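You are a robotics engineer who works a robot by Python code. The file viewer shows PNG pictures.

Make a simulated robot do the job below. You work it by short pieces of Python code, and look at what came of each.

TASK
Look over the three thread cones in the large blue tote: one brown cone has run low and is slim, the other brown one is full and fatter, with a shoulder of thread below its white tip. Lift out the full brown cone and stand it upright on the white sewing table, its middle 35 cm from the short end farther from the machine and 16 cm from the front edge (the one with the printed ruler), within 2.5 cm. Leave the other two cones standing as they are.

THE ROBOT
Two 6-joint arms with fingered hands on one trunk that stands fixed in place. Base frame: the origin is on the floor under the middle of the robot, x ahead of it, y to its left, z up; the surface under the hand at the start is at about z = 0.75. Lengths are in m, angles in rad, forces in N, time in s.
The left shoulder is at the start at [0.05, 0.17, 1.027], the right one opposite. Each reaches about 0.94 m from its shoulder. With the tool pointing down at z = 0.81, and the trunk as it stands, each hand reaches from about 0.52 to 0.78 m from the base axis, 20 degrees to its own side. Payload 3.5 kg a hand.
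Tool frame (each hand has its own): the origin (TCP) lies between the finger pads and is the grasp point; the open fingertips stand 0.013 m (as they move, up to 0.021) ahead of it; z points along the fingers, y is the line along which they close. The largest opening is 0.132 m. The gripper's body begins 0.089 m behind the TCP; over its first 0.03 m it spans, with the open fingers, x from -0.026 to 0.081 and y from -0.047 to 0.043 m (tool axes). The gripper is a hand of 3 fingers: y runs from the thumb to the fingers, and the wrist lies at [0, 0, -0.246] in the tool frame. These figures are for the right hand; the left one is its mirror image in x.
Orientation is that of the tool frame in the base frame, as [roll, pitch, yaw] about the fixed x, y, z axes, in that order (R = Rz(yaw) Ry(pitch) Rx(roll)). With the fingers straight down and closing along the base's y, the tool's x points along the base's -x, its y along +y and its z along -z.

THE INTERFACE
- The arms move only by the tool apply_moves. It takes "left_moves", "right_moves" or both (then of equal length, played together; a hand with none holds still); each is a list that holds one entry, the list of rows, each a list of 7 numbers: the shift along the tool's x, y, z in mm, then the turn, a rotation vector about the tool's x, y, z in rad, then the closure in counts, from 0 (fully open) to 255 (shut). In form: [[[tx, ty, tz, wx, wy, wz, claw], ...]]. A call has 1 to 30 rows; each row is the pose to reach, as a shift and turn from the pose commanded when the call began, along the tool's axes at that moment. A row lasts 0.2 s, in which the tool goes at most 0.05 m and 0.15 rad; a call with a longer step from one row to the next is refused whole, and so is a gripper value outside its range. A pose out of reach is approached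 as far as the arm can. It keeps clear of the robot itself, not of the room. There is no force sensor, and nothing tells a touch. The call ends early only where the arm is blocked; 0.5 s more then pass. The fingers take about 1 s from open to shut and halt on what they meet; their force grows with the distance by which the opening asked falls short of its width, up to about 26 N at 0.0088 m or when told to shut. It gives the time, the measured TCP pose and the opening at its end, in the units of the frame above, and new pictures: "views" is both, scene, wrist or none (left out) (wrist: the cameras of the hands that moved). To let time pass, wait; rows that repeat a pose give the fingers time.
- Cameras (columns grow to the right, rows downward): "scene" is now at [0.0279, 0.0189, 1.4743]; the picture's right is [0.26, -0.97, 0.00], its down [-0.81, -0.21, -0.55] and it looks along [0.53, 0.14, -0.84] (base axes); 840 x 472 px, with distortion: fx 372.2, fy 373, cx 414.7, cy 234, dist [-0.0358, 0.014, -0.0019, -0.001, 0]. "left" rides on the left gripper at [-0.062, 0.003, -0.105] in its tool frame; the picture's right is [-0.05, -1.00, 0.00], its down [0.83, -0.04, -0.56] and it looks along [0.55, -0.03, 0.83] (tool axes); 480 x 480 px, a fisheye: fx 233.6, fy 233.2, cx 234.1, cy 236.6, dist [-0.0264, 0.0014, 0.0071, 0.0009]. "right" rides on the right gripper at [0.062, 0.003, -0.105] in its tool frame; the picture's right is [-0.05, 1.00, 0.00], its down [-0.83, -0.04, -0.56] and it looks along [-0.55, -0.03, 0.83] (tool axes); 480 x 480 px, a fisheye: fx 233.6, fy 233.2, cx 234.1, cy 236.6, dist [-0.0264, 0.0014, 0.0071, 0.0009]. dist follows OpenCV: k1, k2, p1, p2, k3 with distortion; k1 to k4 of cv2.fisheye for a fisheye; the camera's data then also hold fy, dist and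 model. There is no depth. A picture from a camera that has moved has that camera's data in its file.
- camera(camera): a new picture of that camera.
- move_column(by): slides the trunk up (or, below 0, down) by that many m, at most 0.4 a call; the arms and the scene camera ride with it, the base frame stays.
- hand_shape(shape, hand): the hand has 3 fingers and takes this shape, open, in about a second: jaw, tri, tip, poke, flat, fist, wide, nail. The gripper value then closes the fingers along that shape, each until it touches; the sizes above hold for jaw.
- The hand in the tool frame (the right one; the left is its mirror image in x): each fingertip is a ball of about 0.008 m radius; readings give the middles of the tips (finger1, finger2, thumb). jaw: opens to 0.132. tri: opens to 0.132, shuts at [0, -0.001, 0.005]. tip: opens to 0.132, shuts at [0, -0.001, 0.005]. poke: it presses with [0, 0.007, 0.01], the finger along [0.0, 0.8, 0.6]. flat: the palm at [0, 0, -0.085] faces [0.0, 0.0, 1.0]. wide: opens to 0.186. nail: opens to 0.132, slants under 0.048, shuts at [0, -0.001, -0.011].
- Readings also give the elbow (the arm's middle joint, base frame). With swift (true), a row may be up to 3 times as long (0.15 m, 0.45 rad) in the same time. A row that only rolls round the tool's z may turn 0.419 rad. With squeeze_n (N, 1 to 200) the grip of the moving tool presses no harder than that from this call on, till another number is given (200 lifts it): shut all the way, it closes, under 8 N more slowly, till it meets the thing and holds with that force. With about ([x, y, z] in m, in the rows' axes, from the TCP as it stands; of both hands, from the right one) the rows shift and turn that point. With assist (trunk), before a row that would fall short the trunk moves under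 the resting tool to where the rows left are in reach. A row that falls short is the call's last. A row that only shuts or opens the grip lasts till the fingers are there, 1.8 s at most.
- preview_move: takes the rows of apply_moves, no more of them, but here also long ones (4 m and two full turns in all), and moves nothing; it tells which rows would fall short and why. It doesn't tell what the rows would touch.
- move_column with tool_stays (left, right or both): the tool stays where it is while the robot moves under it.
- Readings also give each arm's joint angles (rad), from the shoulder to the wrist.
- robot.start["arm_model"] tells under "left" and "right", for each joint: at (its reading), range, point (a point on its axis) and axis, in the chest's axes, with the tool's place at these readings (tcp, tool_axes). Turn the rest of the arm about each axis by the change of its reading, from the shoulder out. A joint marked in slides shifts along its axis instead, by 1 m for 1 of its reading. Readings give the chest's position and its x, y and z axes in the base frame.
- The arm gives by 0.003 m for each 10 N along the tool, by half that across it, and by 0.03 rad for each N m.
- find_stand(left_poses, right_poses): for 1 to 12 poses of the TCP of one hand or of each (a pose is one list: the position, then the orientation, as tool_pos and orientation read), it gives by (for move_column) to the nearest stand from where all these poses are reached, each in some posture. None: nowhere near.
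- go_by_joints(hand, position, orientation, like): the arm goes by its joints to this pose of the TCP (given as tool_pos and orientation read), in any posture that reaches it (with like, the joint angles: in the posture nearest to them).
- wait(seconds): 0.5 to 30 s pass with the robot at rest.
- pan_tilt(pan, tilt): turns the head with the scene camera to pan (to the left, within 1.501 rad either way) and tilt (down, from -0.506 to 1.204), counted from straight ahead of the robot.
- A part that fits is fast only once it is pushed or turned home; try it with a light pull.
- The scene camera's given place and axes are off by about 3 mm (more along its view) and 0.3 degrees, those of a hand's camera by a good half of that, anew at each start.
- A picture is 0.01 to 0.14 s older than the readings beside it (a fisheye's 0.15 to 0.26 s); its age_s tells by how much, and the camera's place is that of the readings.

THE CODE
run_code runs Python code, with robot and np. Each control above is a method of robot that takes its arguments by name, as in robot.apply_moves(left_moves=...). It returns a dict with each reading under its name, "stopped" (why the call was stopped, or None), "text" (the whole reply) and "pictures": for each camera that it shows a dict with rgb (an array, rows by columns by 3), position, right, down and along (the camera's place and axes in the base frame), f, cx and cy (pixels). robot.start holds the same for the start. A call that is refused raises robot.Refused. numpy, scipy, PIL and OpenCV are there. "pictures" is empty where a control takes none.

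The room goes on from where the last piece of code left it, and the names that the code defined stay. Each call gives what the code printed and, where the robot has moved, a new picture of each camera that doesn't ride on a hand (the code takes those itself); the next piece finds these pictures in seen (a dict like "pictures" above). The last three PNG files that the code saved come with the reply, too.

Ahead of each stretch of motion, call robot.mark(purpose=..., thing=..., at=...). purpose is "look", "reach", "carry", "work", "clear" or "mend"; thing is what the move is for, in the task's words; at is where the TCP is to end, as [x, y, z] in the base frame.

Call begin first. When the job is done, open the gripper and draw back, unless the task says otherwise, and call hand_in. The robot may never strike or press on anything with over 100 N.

Request:
begin()

```text
The code runs in /workdir/runs/start0.
time_s: 0.0
left_tool_pos: [0.3457, 0.6217, 0.936]
left_orientation: [-3.141, 0.0, 3.141]
left_finger_gap: 0.1317
left_shape: jaw
left_fingertips: [[-0.012, 0.0734, 0.0057], [0.0114, 0.0737, 0.0056], [0.0, -0.0758, 0.0034]]
left_joint angles: [0.99, 1.854, 0.0, 0.141, 0.0, -1.854, 0.581]
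left_elbow: [0.2929, 0.5409, 1.1582]
right_tool_pos: [0.6775, -0.0775, 1.0289]
right_orientation: [-3.141, 0.001, 3.141]
right_finger_gap: 0.1318
right_shape: jaw
right_fingertips: [[0.0119, 0.0739, 0.0052], [-0.0121, 0.0732, 0.0058], [0.0002, -0.0744, 0.0039]]
right_joint angles: [-0.145, 1.946, 0.0, 0.262, 0.0, -1.946, -1.426]
right_elbow: [0.5876, -0.0928, 1.2398]
trunk travel left (down, up): [-0.512, 0.198]
chest position: [-0.0007, 0.0017, 1.0253]
chest axes: [[1.0, 0.0002, -0.0001], [-0.0002, 1.0, -0.0006], [0.0001, 0.0006, 1.0]]
head pan, tilt: [0.258, 0.991]
at 0 s; pictures: scene
```

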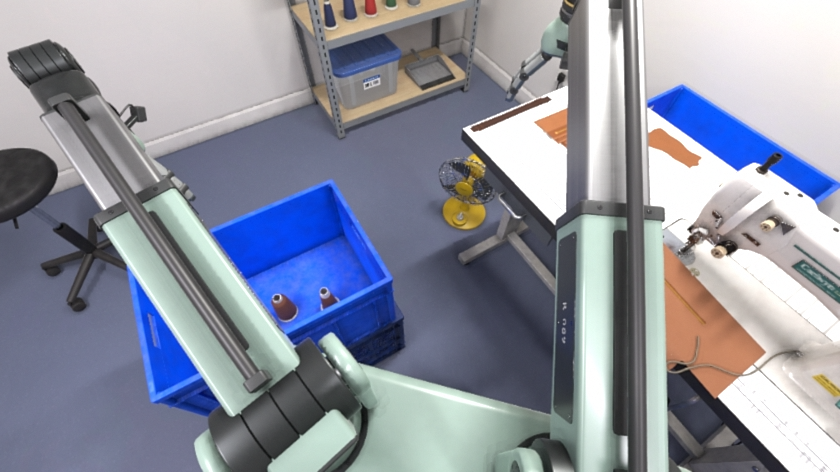

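```python
from PIL import Image
import cv2, json
print({k:(v if k!='pictures' else None) for k,v in robot.start.items() if k not in('text',)})
P={}
for c in ['scene','left','right']:
    r=robot.camera(camera=c)
    p=r['pictures'][c]; P[c]=p
    print(c,{k:v for k,v in p.items() if k!='rgb'})
    im=Image.fromarray(p['rgb']); im=im.resize((im.width*2,im.height*2),Image.LANCZOS); im.save(f'{c}0.png')
```

```text
{'stopped': None, 'time_s': 0.0, 'left_tool_pos': [0.3457, 0.6217, 0.936], 'left_orientation': [-3.141, 0.0, 3.141], 'left_finger_gap': 0.1317, 'left_shape': 'jaw', 'left_fingertips': [[-0.012, 0.0734, 0.0057], [0.0114, 0.0737, 0.0056], [0.0, -0.0758, 0.0034]], 'left_joint angles': [0.99, 1.854, 0.0, 0.141, 0.0, -1.854, 0.581], 'left_elbow': [0.2929, 0.5409, 1.1582], 'right_tool_pos': [0.6775, -0.0775, 1.0289], 'right_orientation': [-3.141, 0.001, 3.141], 'right_finger_gap': 0.1318, 'right_shape': 'jaw', 'right_fingertips': [[0.0119, 0.0739, 0.0052], [-0.0121, 0.0732, 0.0058], [0.0002, -0.0744, 0.0039]], 'right_joint angles': [-0.145, 1.946, 0.0, 0.262, 0.0, -1.946, -1.426], 'right_elbow': [0.5876, -0.0928, 1.2398], 'trunk travel left (down, up)': [-0.512, 0.198], 'chest position': [-0.0007, 0.0017, 1.0253], 'chest axes': [[1.0, 0.0002, -0.0001], [-0.0002, 1.0, -0.0006], [0.0001, 0.0006, 1.0]], 'head pan, tilt': [0.258, 0.991], 'pictures': None, 'arm_model': {'left': {'at': [0.9903, 1.85406, 0.0, 0.14172, 0.0, -1.85406, 0.5805], 'range': [[-1.8675, 1.8675], [0.66323, 2.40855], [0.0, 0.0], [0.0, 0.27925], [-2.86234, 2.86234], [-2.00713, 2.00713], [-3.00197, 3.00197]], 'point': [[0.0499, 0.1694, -0.1292], [0.0499, 0.1694, 0.0008], [0.2079, 0.4102, 0.0848], [0.2931, 0.54, 0.1301], [0.2931, 0.54, 0.1301], [0.3457, 0.6203, 0.1581], [0.3457, 0.6203, 0.0931]], 'axis':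 [[-0.0001, -0.0006, 1.0], [0.8362, -0.5484, -0.0003], [0.0, 0.0, 0.0], [0.5265, 0.8027, 0.28], [-0.5265, -0.8027, -0.28], [0.8362, -0.5484, -0.0004], [0.0, -0.0006, 1.0]], 'slides': [False, False, False, True, False, False, False], 'tcp': [0.3457, 0.6205, -0.0882], 'tool_axes': [[-1.0, 0.0, 0.0], [0.0, 1.0, 0.0006], [0.0, 0.0006, -1.0]]}, 'right': {'at': [-0.14539, 1.94622, 0.0, 0.26197, 0.0, -1.94622, -1.42558], 'range': [[-1.8675, 1.8675], [0.66323, 2.40855], [0.0, 0.0], [0.0, 0.27925], [-2.86234, 2.86234], [-2.00713, 2.00713], [-3.00197, 3.00197]], 'point': [[0.0499, -0.1706, -0.1294], [0.0499, -0.1706, 0.0006], [0.3261, -0.1303, 0.1106], [0.5856, -0.0923, 0.214], [0.5856, -0.0923, 0.214], [0.6777, -0.0789, 0.2507], [0.6777, -0.0788, 0.1857]], 'axis': [[0.0001, 0.0006, -1.0], [0.1449, -0.9894, -0.0006], [0.0, 0.0, 0.0], [0.9205, 0.1346, 0.3667], [0.9205, 0.1346, 0.3667], [0.1449, -0.9894, -0.0006], [0.0001, 0.0006, -1.0]], 'slides': [False, False, False, True, False, False, False], 'tcp': [0.6777, -0.0787, 0.0043], 'tool_axes': [[-1.0, -0.0002, -0.0001], [-0.0002, 1.0, 0.0006], [0.0001, 0.0006, -1.0]]}}}
scene {'position': array([0.0279, 0.0189, 1.4743]), 'right': array([ 2.562e-01, -9.666e-01,  6.000e-04]), 'down': array([-0.8086, -0.2146, -0.5479]), 'along': array([ 0.5297,  0.1399, -0.8366]), 'f': 372.2, 'cx': 414.7, 'cy': 234.0, 'fy': 373.0, 'dist': array([-0.0358,  0.014 , -0.0019, -0.001 ,  0.    ]), 'model': 'radial', 'age_s': 0.034}
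left {'position': array([0.4076, 0.6241, 1.0406]), 'right': array([ 0.0518, -0.9986,  0.0014]), 'down': array([-0.8309, -0.0423,  0.5548]), 'along': array([-0.5539, -0.0299, -0.832 ]), 'f': 233.6, 'cx': 234.1, 'cy': 236.6, 'fy': 233.2, 'dist': array([-0.0264,  0.0014,  0.0071,  0.0009]), 'model': 'fisheye', 'age_s': 0.185}
right {'position': array([ 0.6166, -0.073 ,  1.134 ]), 'right': array([ 0.0505,  0.9987, -0.0016]), 'down': array([ 0.8312, -0.0412,  0.5545]), 'along': array([ 0.5537, -0.0294, -0.8322]), 'f': 233.6, 'cx': 234.1, 'cy': 236.6, 'fy': 233.2, 'dist': array([-0.0264,  0.0014,  0.0071,  0.0009]), 'model': 'fisheye', 'age_s': 0.177}
at 0 s; pictures: scene0.png, left0.png, right0.png
```

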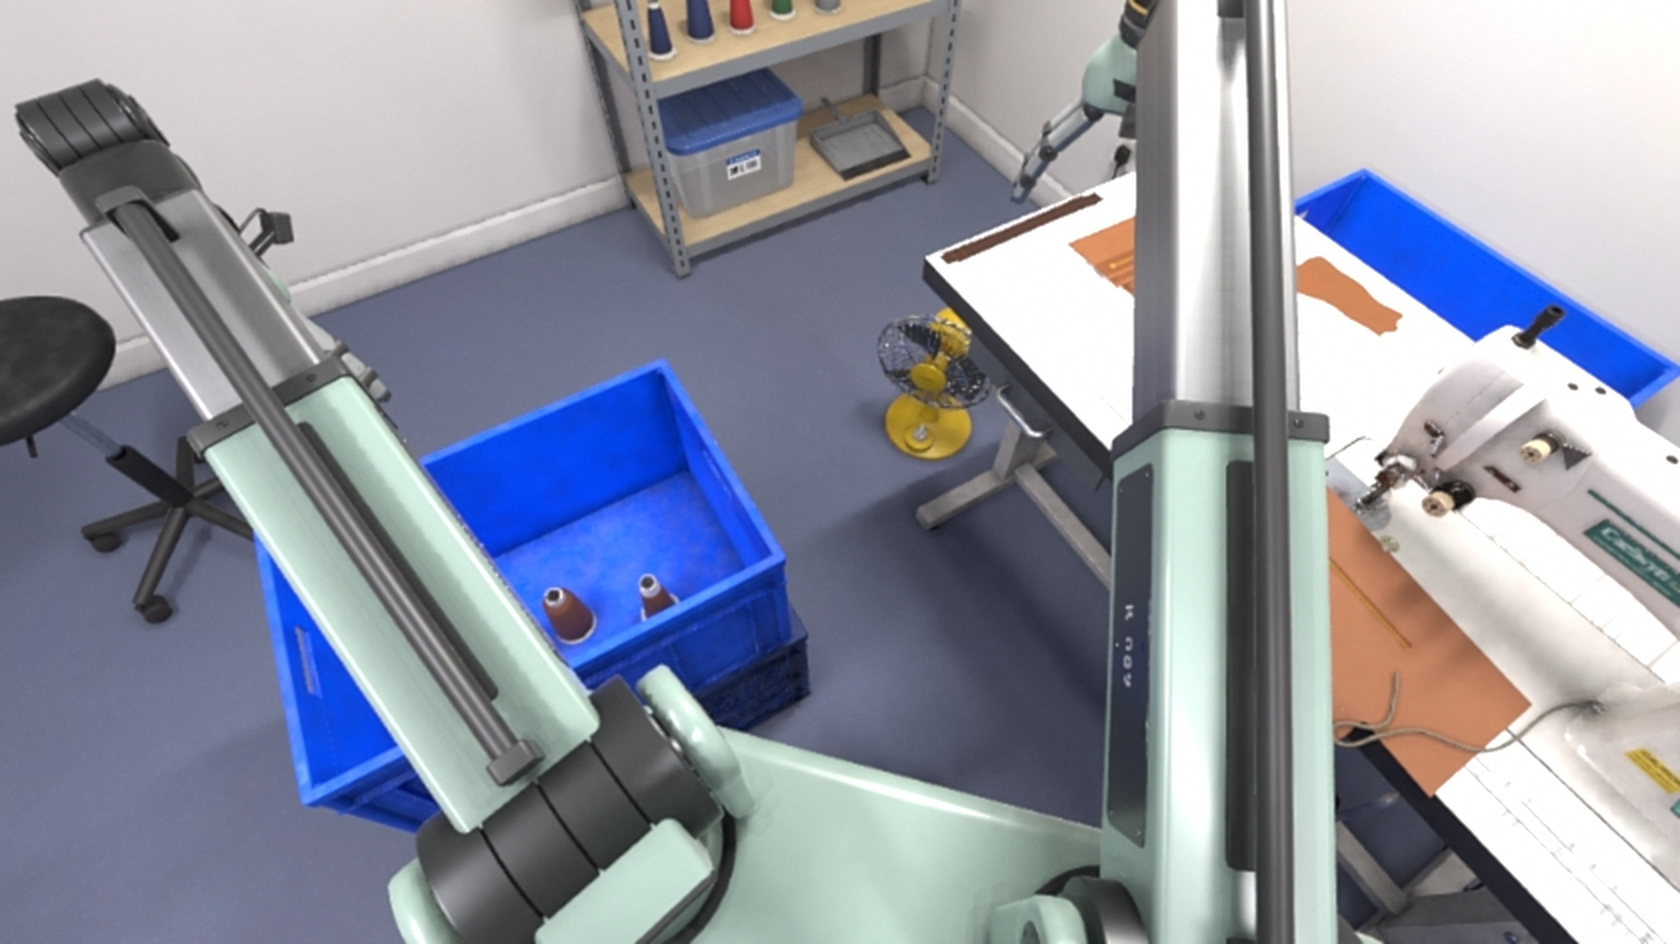

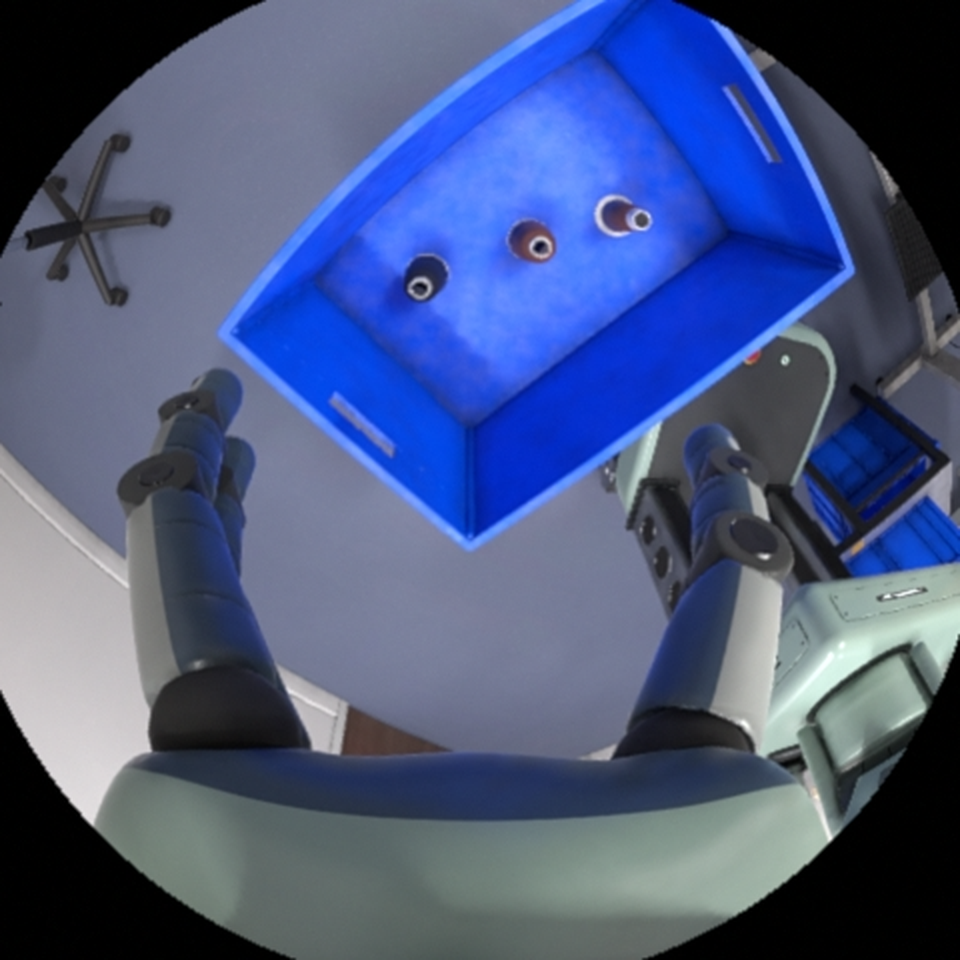

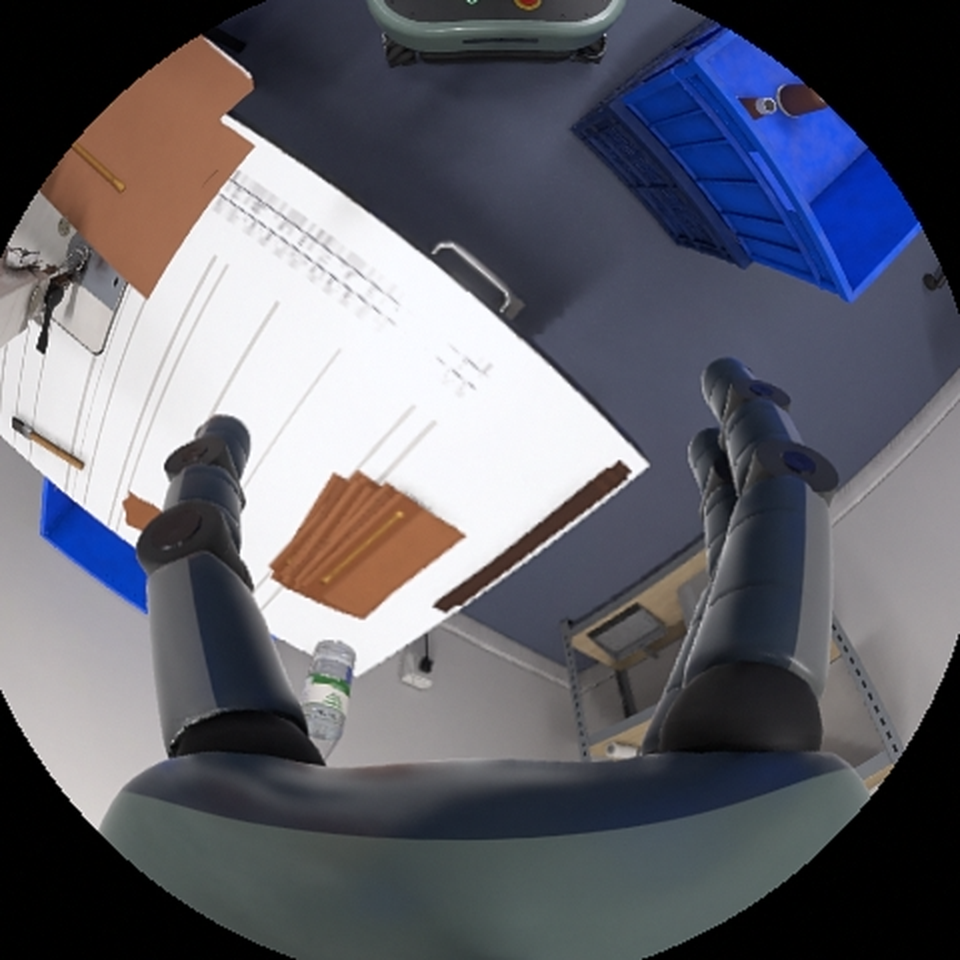

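```python
from scipy.spatial.transform import Rotation as Rot
def ray(p,u,v):
    K=np.array([[p['f'],0,p['cx']],[0,p['fy'],p['cy']],[0,0,1.]])
    d=np.array(p['dist'],float)
    if p['model']=='fisheye':
        x=(u-p['cx'])/p['f']; y=(v-p['cy'])/p['fy']; rd=np.hypot(x,y); th=rd
        for _ in range(30):
            f=th*(1+d[0]*th**2+d[1]*th**4+d[2]*th**6+d[3]*th**8)-rd
            df=1+3*d[0]*th**2+5*d[1]*th**4+7*d[2]*th**6+9*d[3]*th**8
            th-=f/df
        c=np.array([np.sin(th)*x/rd,np.sin(th)*y/rd,np.cos(th)])
    else:
        n=cv2.undistortPoints(np.array([[[u,v]]],float),K,d)[0,0]; c=np.array([n[0],n[1],1.])
    w=c[0]*np.array(p['right'])+c[1]*np.array(p['down'])+c[2]*np.array(p['along'])
    return np.array(p['position']),w/np.linalg.norm(w)
def proj(p,X):
    X=np.atleast_2d(X)-np.array(p['position'])
    c=np.stack([X@np.array(p['right']),X@np.array(p['down']),X@np.array(p['along'])],1)
    d=np.array(p['dist'],float)
    if p['model']=='fisheye':
        r=np.hypot(c[:,0],c[:,1]); th=np.arctan2(r,c[:,2])
        rd=th*(1+d[0]*th**2+d[1]*th**4+d[2]*th**6+d[3]*th**8)
        return np.stack([p['cx']+p['f']*rd*c[:,0]/r,p['cy']+p['fy']*rd*c[:,1]/r],1)
    K=np.array([[p['f'],0,p['cx']],[0,p['fy'],p['cy']],[0,0,1.]])
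    return cv2.projectPoints(c,np.zeros(3),np.zeros(3),K,d)[0][:,0]
def onz(p,u,v,z):
    o,w=ray(p,u,v); return o+w*(z-o[2])/w[2]
def tri(*obs):
    A=np.zeros((3,3));b=np.zeros(3);rs=[]
    for p,u,v in obs:
        o,w=ray(p,u,v);M=np.eye(3)-np.outer(w,w);A+=M;b+=M@o;rs.append((o,M))
    X=np.linalg.solve(A,b); return X,[float(np.linalg.norm(M@(X-o))) for o,M in rs]
from PIL import ImageDraw
def crop(p,x0,y0,x1,y1,s,name,pts=None,grid=10):
    im=Image.fromarray(p['rgb']).crop((x0,y0,x1,y1)).resize(((x1-x0)*s,(y1-y0)*s),Image.BICUBIC)
    d=ImageDraw.Draw(im)
    for x in range((x0//grid+1)*grid,x1,grid):
        X=(x-x0+.5)*s; d.line([X,0,X,8],fill='yellow'); d.text((X+2,8),str(x),fill='yellow')
    for y in range((y0//grid+1)*grid,y1,grid):
        Y=(y-y0+.5)*s; d.line([0,Y,8,Y],fill='yellow'); d.text((10,Y-5),str(y),fill='yellow')
    if pts is not None:
        for u,v in pts:
            X=(u-x0+.5)*s;Y=(v-y0+.5)*s; d.ellipse([X-1.5,Y-1.5,X+1.5,Y+1.5],fill='lime')
    im.save(name)
crop(P['scene'],255,270,355,335,12,'a.png')
crop(P['left'],190,80,340,165,8,'b.png')
crop(P['right'],350,20,430,80,12,'c.png')
```

```text
at 0 s; pictures: a.png, b.png, c.png
```

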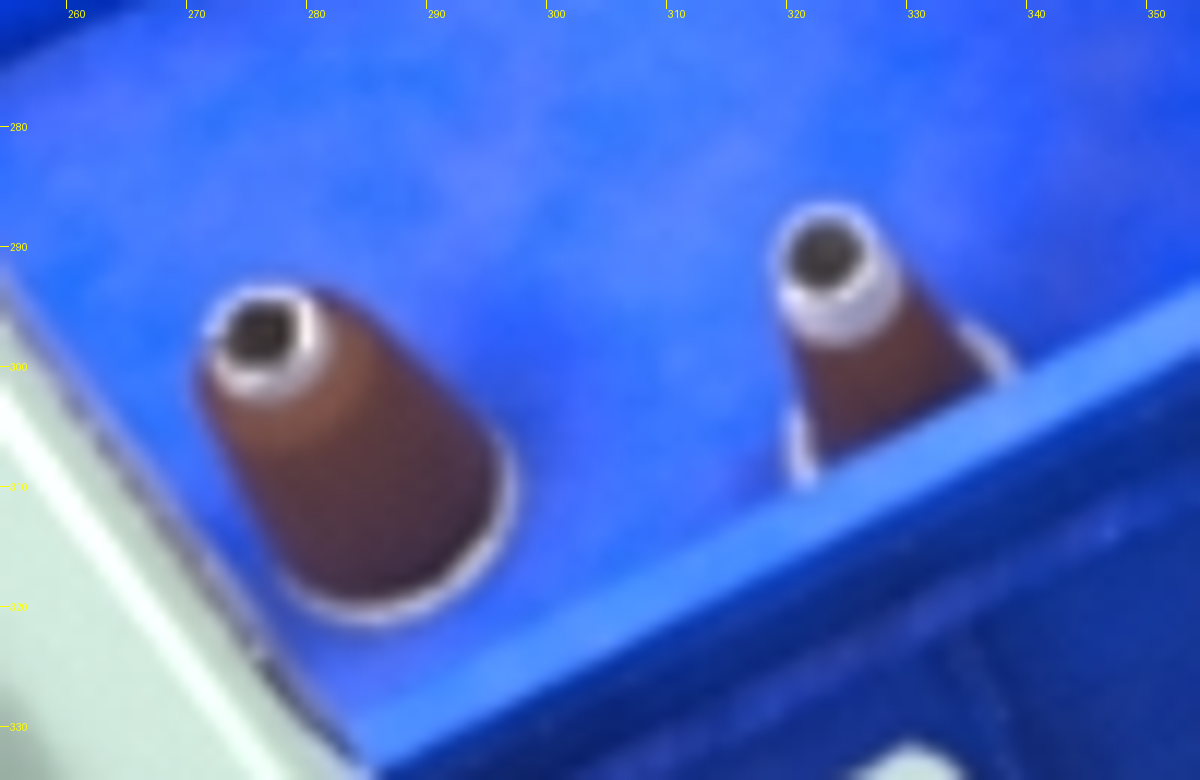

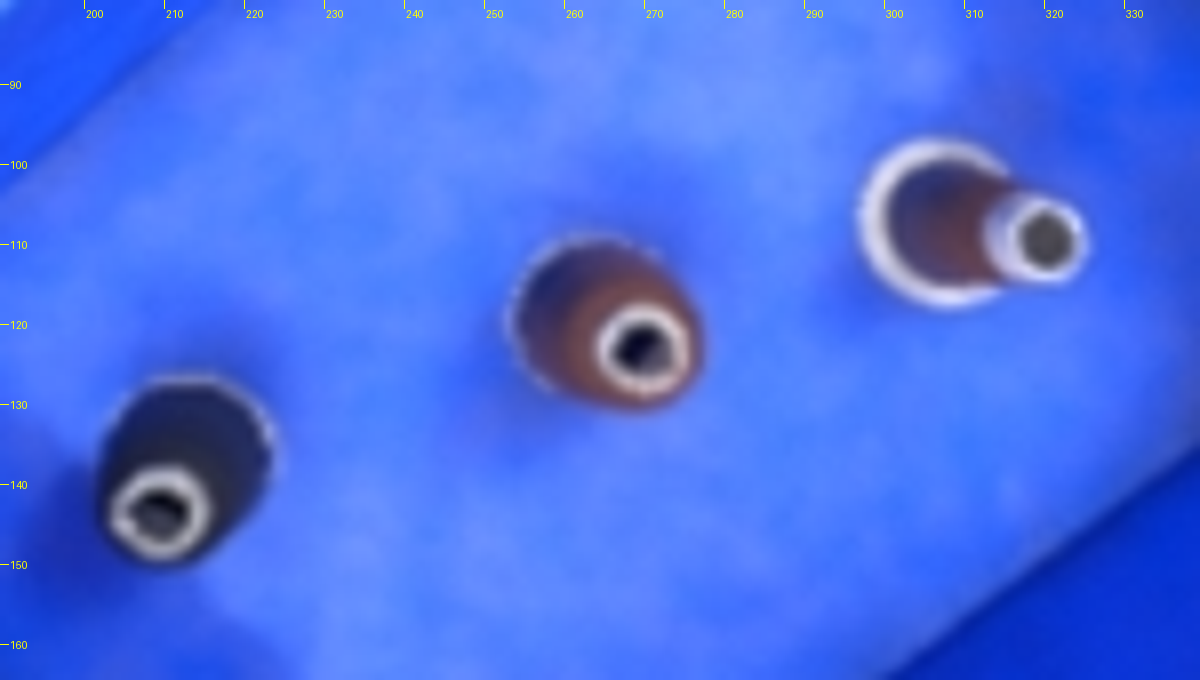

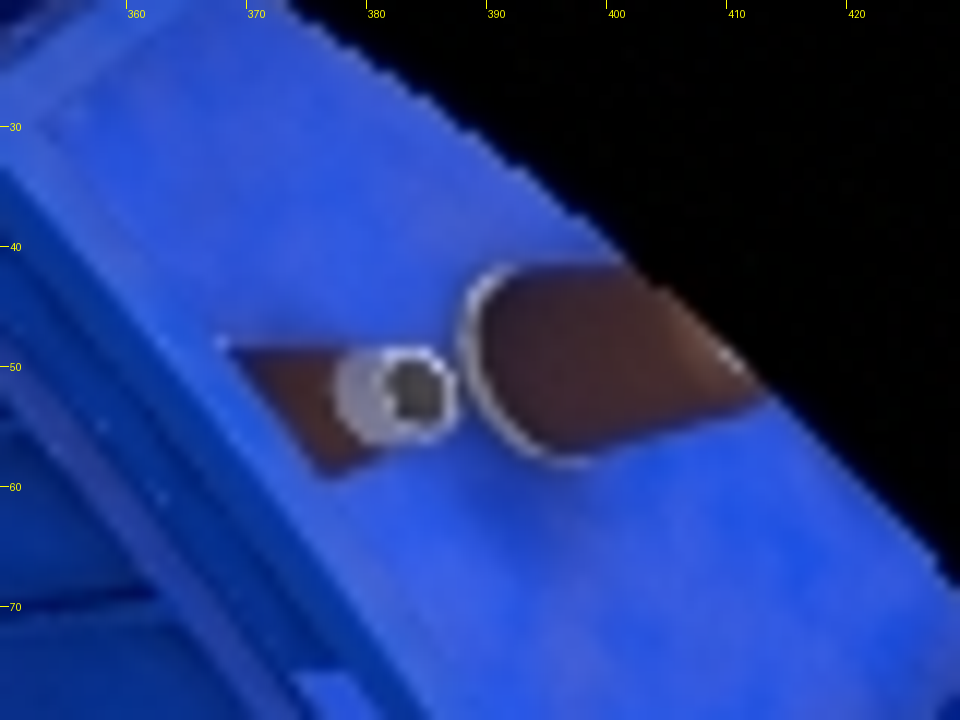

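```python
S,L,R=P['scene'],P['left'],P['right']
print('full top',tri((S,276.4,297.3),(L,269.9,123.0)))
print('slim top',tri((S,323.4,290.6),(L,320.4,109.3),(R,384.2,52)))
print('slim top',tri((S,323.4,290.6),(L,320.4,109.3)))
print('full base',tri((S,286.5,311),(L,263.5,119.2)))
# tote rim corners
print('c1',tri((S,391.5,278.5),(L,426,135)))
print('c2',tri((S,152,401),(L,235.5,274)))
print('c3',tri((S,331.5,180.5),(R,425,151)))
print('table corner',tri((S,462.5,128.5),(R,324.5,232.5)))
crop(S,440,70,600,230,6,'a.png')
crop(R,100,40,340,350,4,'b.png',grid=20)
crop(S,640,280,840,472,5,'c.png')
```

```text
full top (array([0.35560899, 0.53170975, 0.44552303]), [0.0008257921632126535, 0.0008257921632126064])
slim top (array([0.40920093, 0.40346503, 0.45110755]), [0.001197832806354869, 0.0038162762688704827, 0.004152275822785076])
slim top (array([0.41208953, 0.40396979, 0.44646371]), [0.0005573590853271482, 0.0005573590853271836])
full base (array([0.35594414, 0.53427038, 0.33373597]), [0.0007696425059630256, 0.0007696425059630944])
c1 (array([0.42534896, 0.18534437, 0.61436062]), [0.0001826343844423831, 0.00018263438444242612])
c2 (array([0.00934094, 0.60047428, 0.61274055]), [0.0015880118660201554, 0.0015880118660201998])
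c3 (array([0.69501047, 0.4582828 , 0.61782341]), [0.002360814876937588, 0.002360814876937757])
table corner (array([0.87157281, 0.10030182, 0.74884091]), [0.00040071016735337246, 0.00040071016735340704])
at 0 s; pictures: a.png, b.png, c.png
```

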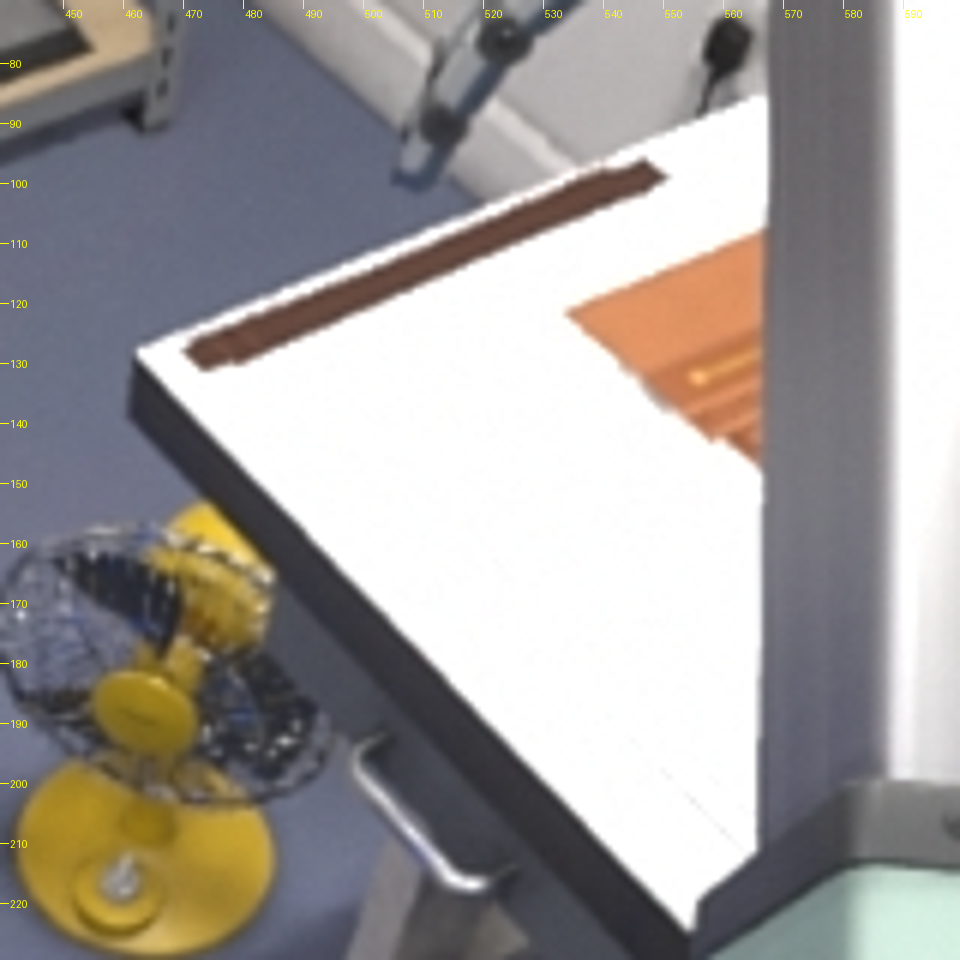

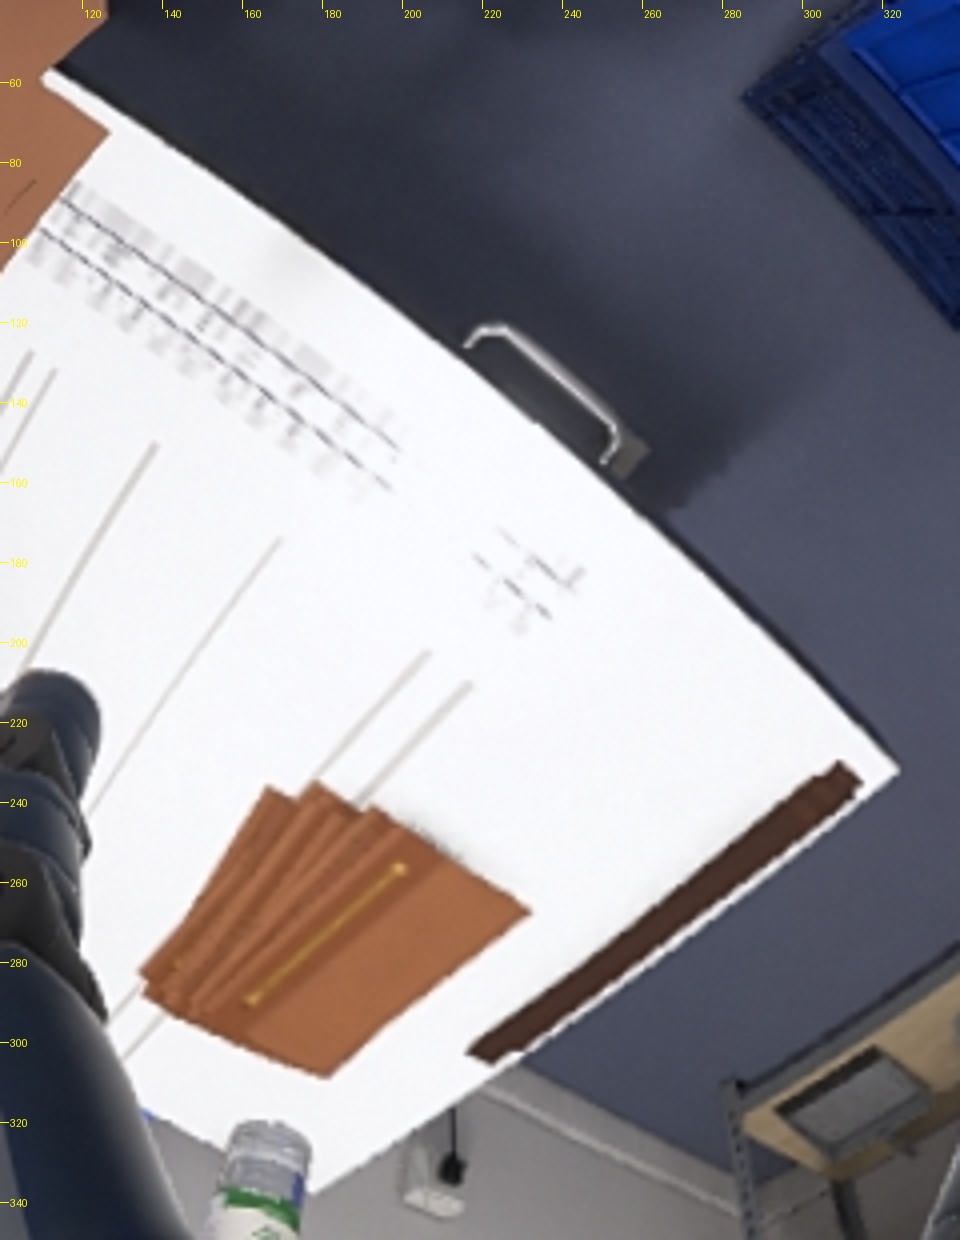

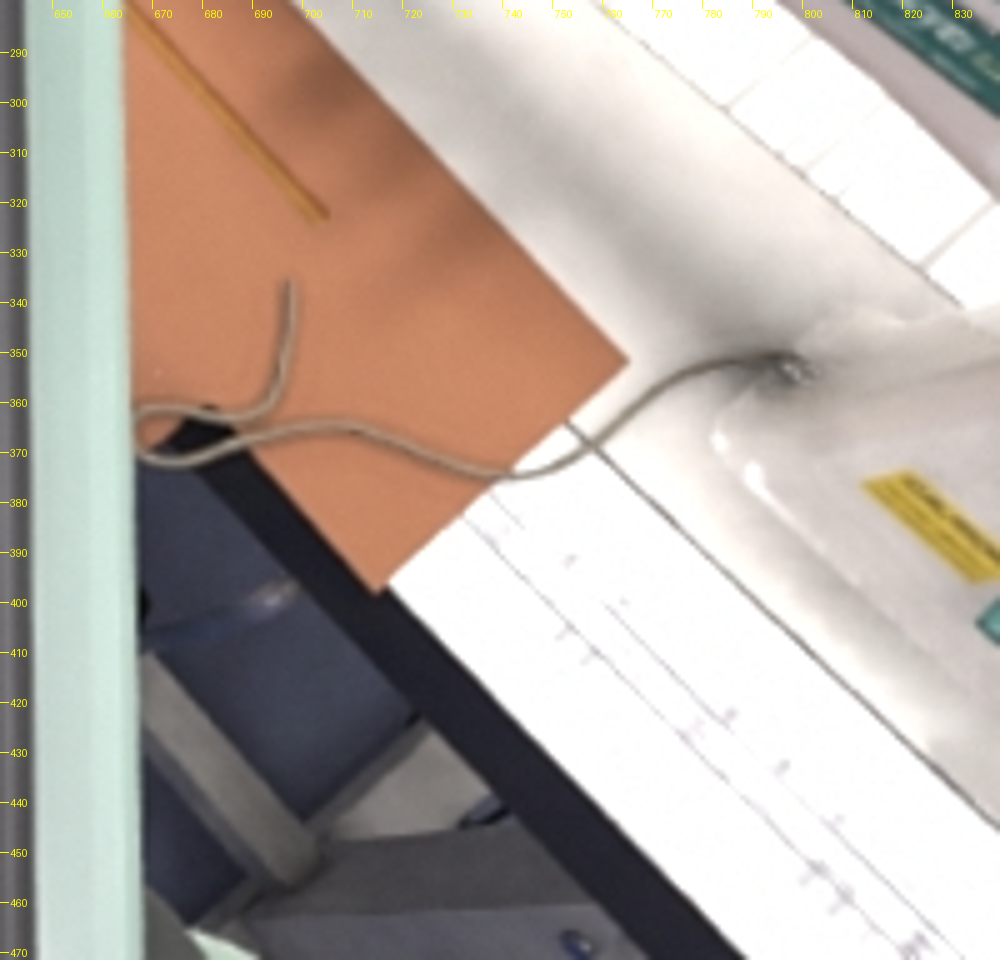

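```python
zt=0.75
fe=[onz(S,*q,zt) for q in [(462,128),(500,168),(555,224.5),(717,396),(789,471.5)]]
fr=[onz(R,*q,zt) for q in [(324.5,232),(260,168),(214,127.5),(160,87),(113,56.5)]]
se=[onz(S,*q,zt) for q in [(462,128),(520,103.5),(567,85.5)]]
sr=[onz(R,*q,zt) for q in [(324.5,232),(270,274),(220,310.5),(178,337.5)]]
for n,a in [('fe',fe),('fr',fr),('se',se),('sr',sr)]:
    a=np.array(a); print(n,a.round(4).tolist()); d=a[-1]-a[0]; print(np.degrees(np.arctan2(d[1],d[0])))
print('cloth',tri((S,533.7,121.7),(R,232.5,267.3)))
print('strip',tri((S,550.5,99),(R,216.3,302.5)))
print('cloth corners',[onz(R,*q,zt+0.004).round(3) for q in [(166.5,236),(178.5,234.5),(193,241),(232.5,267.3),(181,308.5),(134.5,282.5),(126.5,72.5),(73.5,149)]])
```

```text
fe [[0.8715, 0.1017, 0.75], [0.7449, -0.0245, 0.75], [0.598, -0.1759, 0.75], [0.2838, -0.4913, 0.75], [0.1874, -0.5875, 0.75]]
-134.7851261484129
fr [[0.8699, 0.0999, 0.75], [0.7339, -0.0354, 0.75], [0.6596, -0.1082, 0.75], [0.5786, -0.1903, 0.75], [0.501, -0.27, 0.75]]
-134.9209078004594
se [[0.8715, 0.1017, 0.75], [1.0258, -0.0486, 0.75], [1.1561, -0.1852, 0.75]]
-45.22013918226825
sr [[0.8699, 0.0999, 0.75], [0.9775, -0.0108, 0.75], [1.1039, -0.1354, 0.75], [1.2489, -0.2842, 0.75]]
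-45.38858523664103
cloth (array([ 0.94906818, -0.09462934,  0.75346929]), [0.0007334018553831174, 0.0007334018553831167])
strip (array([ 1.0623422 , -0.13831912,  0.75702264]), [0.002154710991554047, 0.00215471099155421])
cloth corners [array([ 0.861, -0.222,  0.754]), array([ 0.859, -0.196,  0.754]), array([ 0.876, -0.169,  0.754]), array([ 0.949, -0.094,  0.754]), array([ 1.091, -0.238,  0.754]), array([ 0.994, -0.34 ,  0.754]), array([ 0.54 , -0.245,  0.754]), array([ 0.652, -0.384,  0.754])]
at 0 s; pictures: none, as the robot has not moved
```

```python
C=np.array([0.871,0.101]); e1=np.array([-1,-1])/2**.5; e2=np.array([1,-1])/2**.5
T=C+0.35*e1+0.16*e2; print('target',T)
print('dark',onz(L,209.5,143.7,0.446))
crop(S,650,140,840,340,5,'a.png')
crop(R,0,10,140,250,5,'b.png')
def cone_pts(c,prof,n=24):
    a=np.linspace(0,2*np.pi,n,endpoint=False)
    return np.concatenate([np.stack([c[0]+r*np.cos(a),c[1]+r*np.sin(a),np.full(n,c[2]+h)],1) for h,r in prof])
prof=[(0,0.033),(0.088,0.023),(0.113,0.0135)]
cone=np.array([0.3557,0.5325,0.333])
crop(S,260,280,310,330,16,'c.png',proj(S,cone_pts(cone,prof)))
```

```text
target [ 0.73664971 -0.25962446]
dark [0.29241455 0.67988093 0.446     ]
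at 0 s; pictures: a.png, b.png, c.png
```

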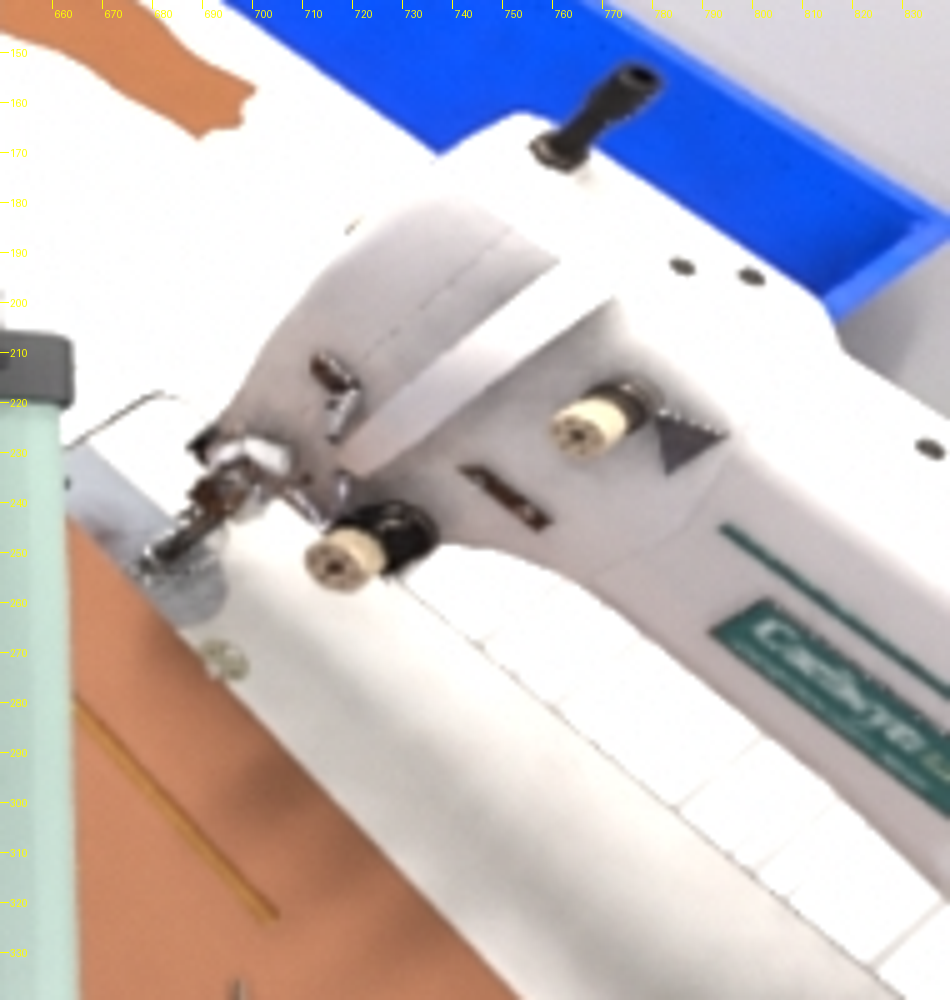

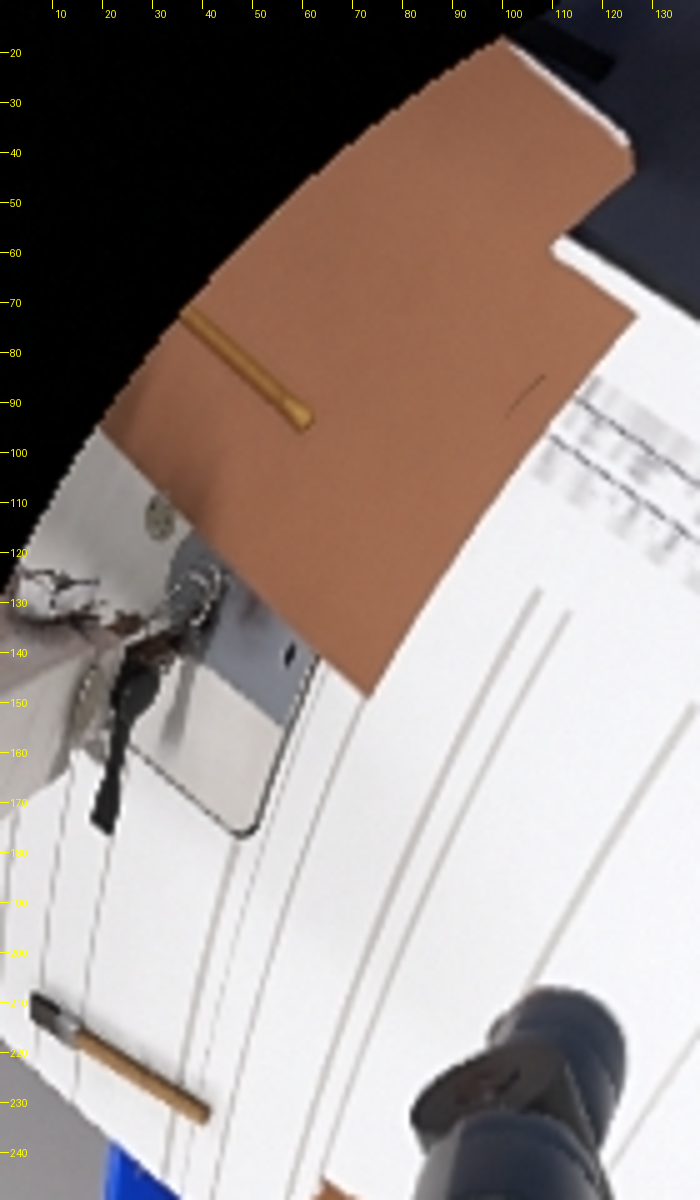

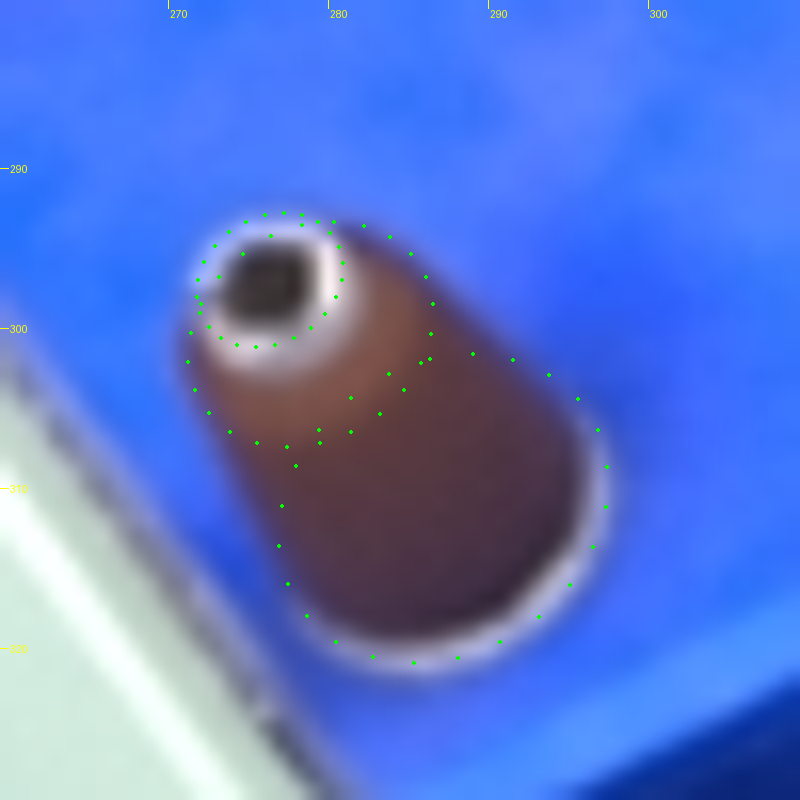

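```python
print('screw plate',tri((S,694,271.5),(R,31.5,112.5)))
X,_=tri((S,680,253),(R,41,127)); print('needle',X)
for z in (0.9,0.95,1.0,1.05): print(z,onz(S,777,155,z).round(3),onz(S,761,170,z).round(3))
print('cord if on table',[onz(S,*q,0.755).round(3) for q in [(797,353),(745,375),(667,366),(697,337)]])
def Rtool(phi,t):
    z=np.array([np.sin(t)*np.cos(phi),np.sin(t)*np.sin(phi),-np.cos(t)])
    y=np.array([-np.sin(phi),np.cos(phi),0]); return np.stack([np.cross(y,z),y,z],1)
def eul(Rm): return Rot.from_matrix(Rm).as_euler('xyz').tolist()
rad=np.radians
Rg=Rtool(rad(-35),rad(35))
G=np.array([0.3557,0.5325,0.392]); Tp=np.array([T[0],T[1],0.81])
for poses in ([list(G)+eul(Rg)],[list(Tp)+eul(Rg)],[list(G)+eul(Rg),list(Tp)+eul(Rg),list(Tp+[0,0,0.08])+eul(Rg)]):
    r=robot.find_stand(left_poses=[[float(v) for v in p] for p in poses]); print(r['text'])
st=robot.start
def rows(p0,R0,poses,claw):
    out=[]
    for i,(p,Rm) in enumerate(poses):
        c=claw[i] if hasattr(claw,'__len__') else claw
        out.append([float(v) for v in (R0.T@(np.array(p)-p0))*1000]+[float(v) for v in Rot.from_matrix(R0.T@Rm).as_rotvec()]+[float(c)])
    return [out]
pL=np.array(st['left_tool_pos']); RL=Rot.from_euler('xyz',st['left_orientation']).as_matrix()
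pR=np.array(st['right_tool_pos']); RR=Rot.from_euler('xyz',st['right_orientation']).as_matrix()
r=robot.preview_move(left_moves=rows(pL,RL,[(G+[0,0,0.3],Rg),(G+[0,0,0.12],Rg),(G,Rg)],0)); print(r['text'])
```

```text
screw plate (array([ 0.54462997, -0.48170207,  0.75591438]), [0.0003066396058258455, 0.00030663960582581035])
needle [ 0.58408816 -0.45490612  0.76027504]
0.9 [ 0.795 -0.603  0.9  ] [ 0.737 -0.558  0.9  ]
0.95 [ 0.728 -0.549  0.95 ] [ 0.675 -0.507  0.95 ]
1.0 [ 0.661 -0.495  1.   ] [ 0.613 -0.457  1.   ]
1.05 [ 0.594 -0.441  1.05 ] [ 0.552 -0.407  1.05 ]
cord if on table [array([ 0.405, -0.654,  0.755]), array([ 0.335, -0.546,  0.755]), array([ 0.316, -0.403,  0.755]), array([ 0.39 , -0.467,  0.755])]
by: -0.2
by: None
by: None
every row is in reach
left fingertips at the last pose, as now bent (base frame): [[0.409, 0.586, 0.396], [0.393, 0.597, 0.382], [0.315, 0.469, 0.39]]
at 0 s; pictures: scene
```

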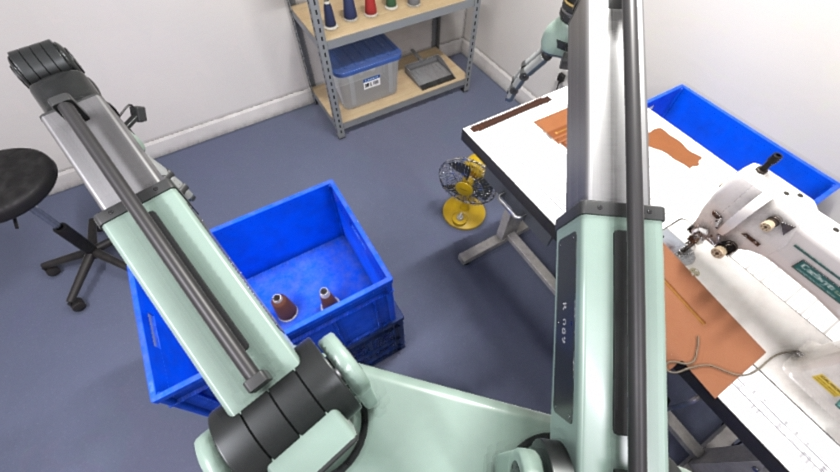

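```python
for t in (35,45,55,65,80):
    Rm=Rtool(rad(-32),rad(t))
    print(t,robot.find_stand(left_poses=[[float(v) for v in list(Tp)+eul(Rm)]])['text'])
shR=np.array([0.0492,-0.1689,1.026]); shL=np.array([0.0492,0.1711,1.026])
def park(yaw,el,Ln,tilt):
    w=shR+Ln*np.array([np.cos(el)*np.cos(yaw),np.cos(el)*np.sin(yaw),np.sin(el)])
    Rm=Rtool(yaw*0,tilt); return w+0.246*Rm[:,2],Rm
pk=park(rad(-35),rad(35),0.45,rad(18)); print(pk[0])
for t in (35,45):
    Rm=Rtool(rad(-32),rad(t))
    lp=[(np.array([0.45,0.55,0.92]),Rm),(np.array([0.70,0.25,0.92]),Rm),(np.array([0.76,0.0,0.9]),Rm),(Tp+[0,0,0.06],Rm),(Tp,Rm)]
    r=robot.preview_move(left_moves=rows(pL,RL,lp,0),right_moves=rows(pR,RR,[pk]*5,0)); print(t,r['text'])
```

```text
35 by: None
45 by: 0.0
55 by: 0.0
65 by: -0.1
80 by: -0.1
[ 0.42717271 -0.38033084  1.05014949]
35 every row is in reach
left fingertips at the last pose, as now bent (base frame): [[0.787, -0.204, 0.814], [0.771, -0.193, 0.8], [0.7, -0.325, 0.807]]
right fingertips at the last pose, as now bent (base frame): [[0.418, -0.307, 1.043], [0.441, -0.307, 1.051], [0.429, -0.456, 1.048]]
45 every row is in reach
left fingertips at the last pose, as now bent (base frame): [[0.787, -0.204, 0.816], [0.772, -0.195, 0.799], [0.7, -0.325, 0.808]]
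right fingertips at the last pose, as now bent (base frame): [[0.418, -0.307, 1.043], [0.441, -0.307, 1.051], [0.429, -0.456, 1.048]]
at 0 s; pictures: scene
```

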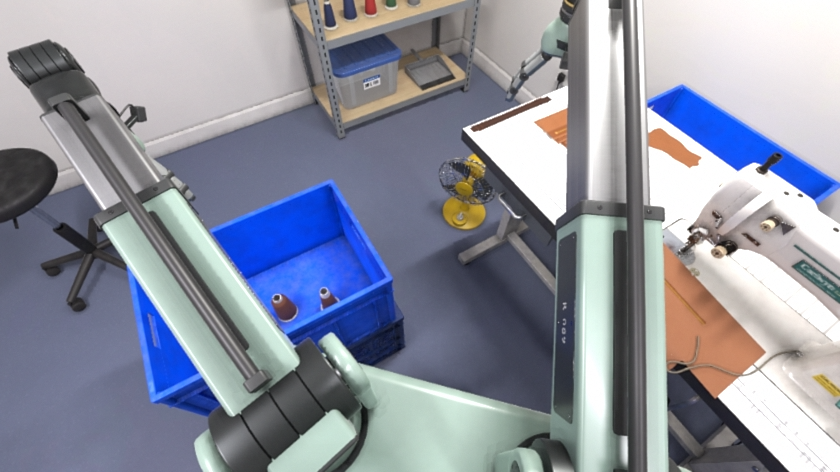

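```python
from scipy.spatial.transform import Slerp
def ease(n): 
    u=np.arange(1,n+1)/n; return u*u*(3-2*u)
def slerp(Ra,Rb,s): return Ra@Rot.from_rotvec(Rot.from_matrix(Ra.T@Rb).as_rotvec()*float(np.clip(s,0,1))).as_matrix()
Rg=Rtool(rad(-40),rad(38))
G=np.array([0.3557,0.5325,0.391])-0.002*Rg[:,2]
pre=G+[0,0,0.10]
n=15; s=ease(n)
lp=[(pL+(pre-pL)*k,slerp(RL,Rg,k/0.9)) for k in s]
pk=park(rad(-25),rad(36),0.45,rad(17)); print(pk[0])
rp=[(pR+(pk[0]-pR)*k,slerp(RR,pk[1],k)) for k in s]
LM=rows(pL,RL,lp,[round(50*k) for k in s]); RM=rows(pR,RR,rp,0)
a=np.array(LM[0]); print(np.linalg.norm(np.diff(a[:,:3],axis=0),axis=1).max(),np.linalg.norm(np.diff(a[:,3:6],axis=0),axis=1).max())
print(robot.preview_move(left_moves=LM,right_moves=RM)['text'])
lp2=[(pre,Rg),(G,Rg),(G+[0,0,0.35],Rg),(np.array([0.50,0.42,0.86]),Rg),(np.array([0.68,0.15,0.89]),Rg),(np.array([0.74,-0.1,0.88]),Rg),(Tp+[0,0,0.04],Rg),(Tp,Rg)]
print(robot.preview_move(left_moves=rows(pL,RL,lp2,0),right_moves=rows(pR,RR,[pk]*len(lp2),0))['text'])
c1=np.array([0.425,0.185]); el=np.array([-1,1])/2**.5; es=np.array([1,1])/2**.5
for p,Rm in lp+[(G,Rg)]:
    w=p-0.246*Rm[:,2]; print(p.round(3),'wrist long/short/z',round((w[:2]-c1)@el,3),round((w[:2]-c1)@es,3),round(w[2],3),'L',round(np.linalg.norm(w-shL),3))
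```

```text
[ 0.45107172 -0.32275741  1.05525239]
45.157211060657446 0.10572242092652878
every row is in reach
left fingertips at the last pose, as now bent (base frame): [[0.412, 0.582, 0.497], [0.397, 0.594, 0.482], [0.309, 0.474, 0.491]]
right fingertips at the last pose, as now bent (base frame): [[0.441, -0.25, 1.048], [0.464, -0.25, 1.055], [0.453, -0.399, 1.053]]
every row is in reach
left fingertips at the last pose, as now bent (base frame): [[0.794, -0.211, 0.814], [0.78, -0.199, 0.799], [0.691, -0.319, 0.808]]
right fingertips at the last pose, as now bent (base frame): [[0.441, -0.25, 1.048], [0.464, -0.25, 1.055], [0.453, -0.399, 1.053]]
[0.346 0.621 0.93 ] wrist long/short/z 0.366 0.251 1.176 L 0.559
[0.346 0.617 0.914] wrist long/short/z 0.37 0.246 1.16 L 0.551
[0.347 0.613 0.89 ] wrist long/short/z 0.375 0.24 1.135 L 0.54
[0.347 0.606 0.858] wrist long/short/z 0.383 0.231 1.102 L 0.528
[0.348 0.599 0.821] wrist long/short/z 0.392 0.222 1.062 L 0.518
[0.349 0.591 0.78 ] wrist long/short/z 0.402 0.214 1.017 L 0.511
[0.35  0.582 0.736] wrist long/short/z 0.412 0.206 0.969 L 0.51
[0.351 0.573 0.692] wrist long/short/z 0.423 0.2 0.918 L 0.515
[0.352 0.564 0.649] wrist long/short/z 0.432 0.195 0.867 L 0.527
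[0.352 0.556 0.608] wrist long/short/z 0.441 0.192 0.817 L 0.544
[0.353 0.549 0.57 ] wrist long/short/z 0.448 0.19 0.772 L 0.564
[0.354 0.542 0.539] wrist long/short/z 0.453 0.189 0.733 L 0.584
[0.354 0.538 0.514] wrist long/short/z 0.45 0.186 0.708 L 0.593
[0.355 0.534 0.498] wrist long/short/z 0.448 0.184 0.692 L 0.6
[0.355 0.533 0.493] wrist long/short/z 0.447 0.183 0.686 L 0.602
[0.355 0.533 0.393] wrist long/short/z 0.447 0.183 0.586 L 0.664
at 0 s; pictures: scene
```

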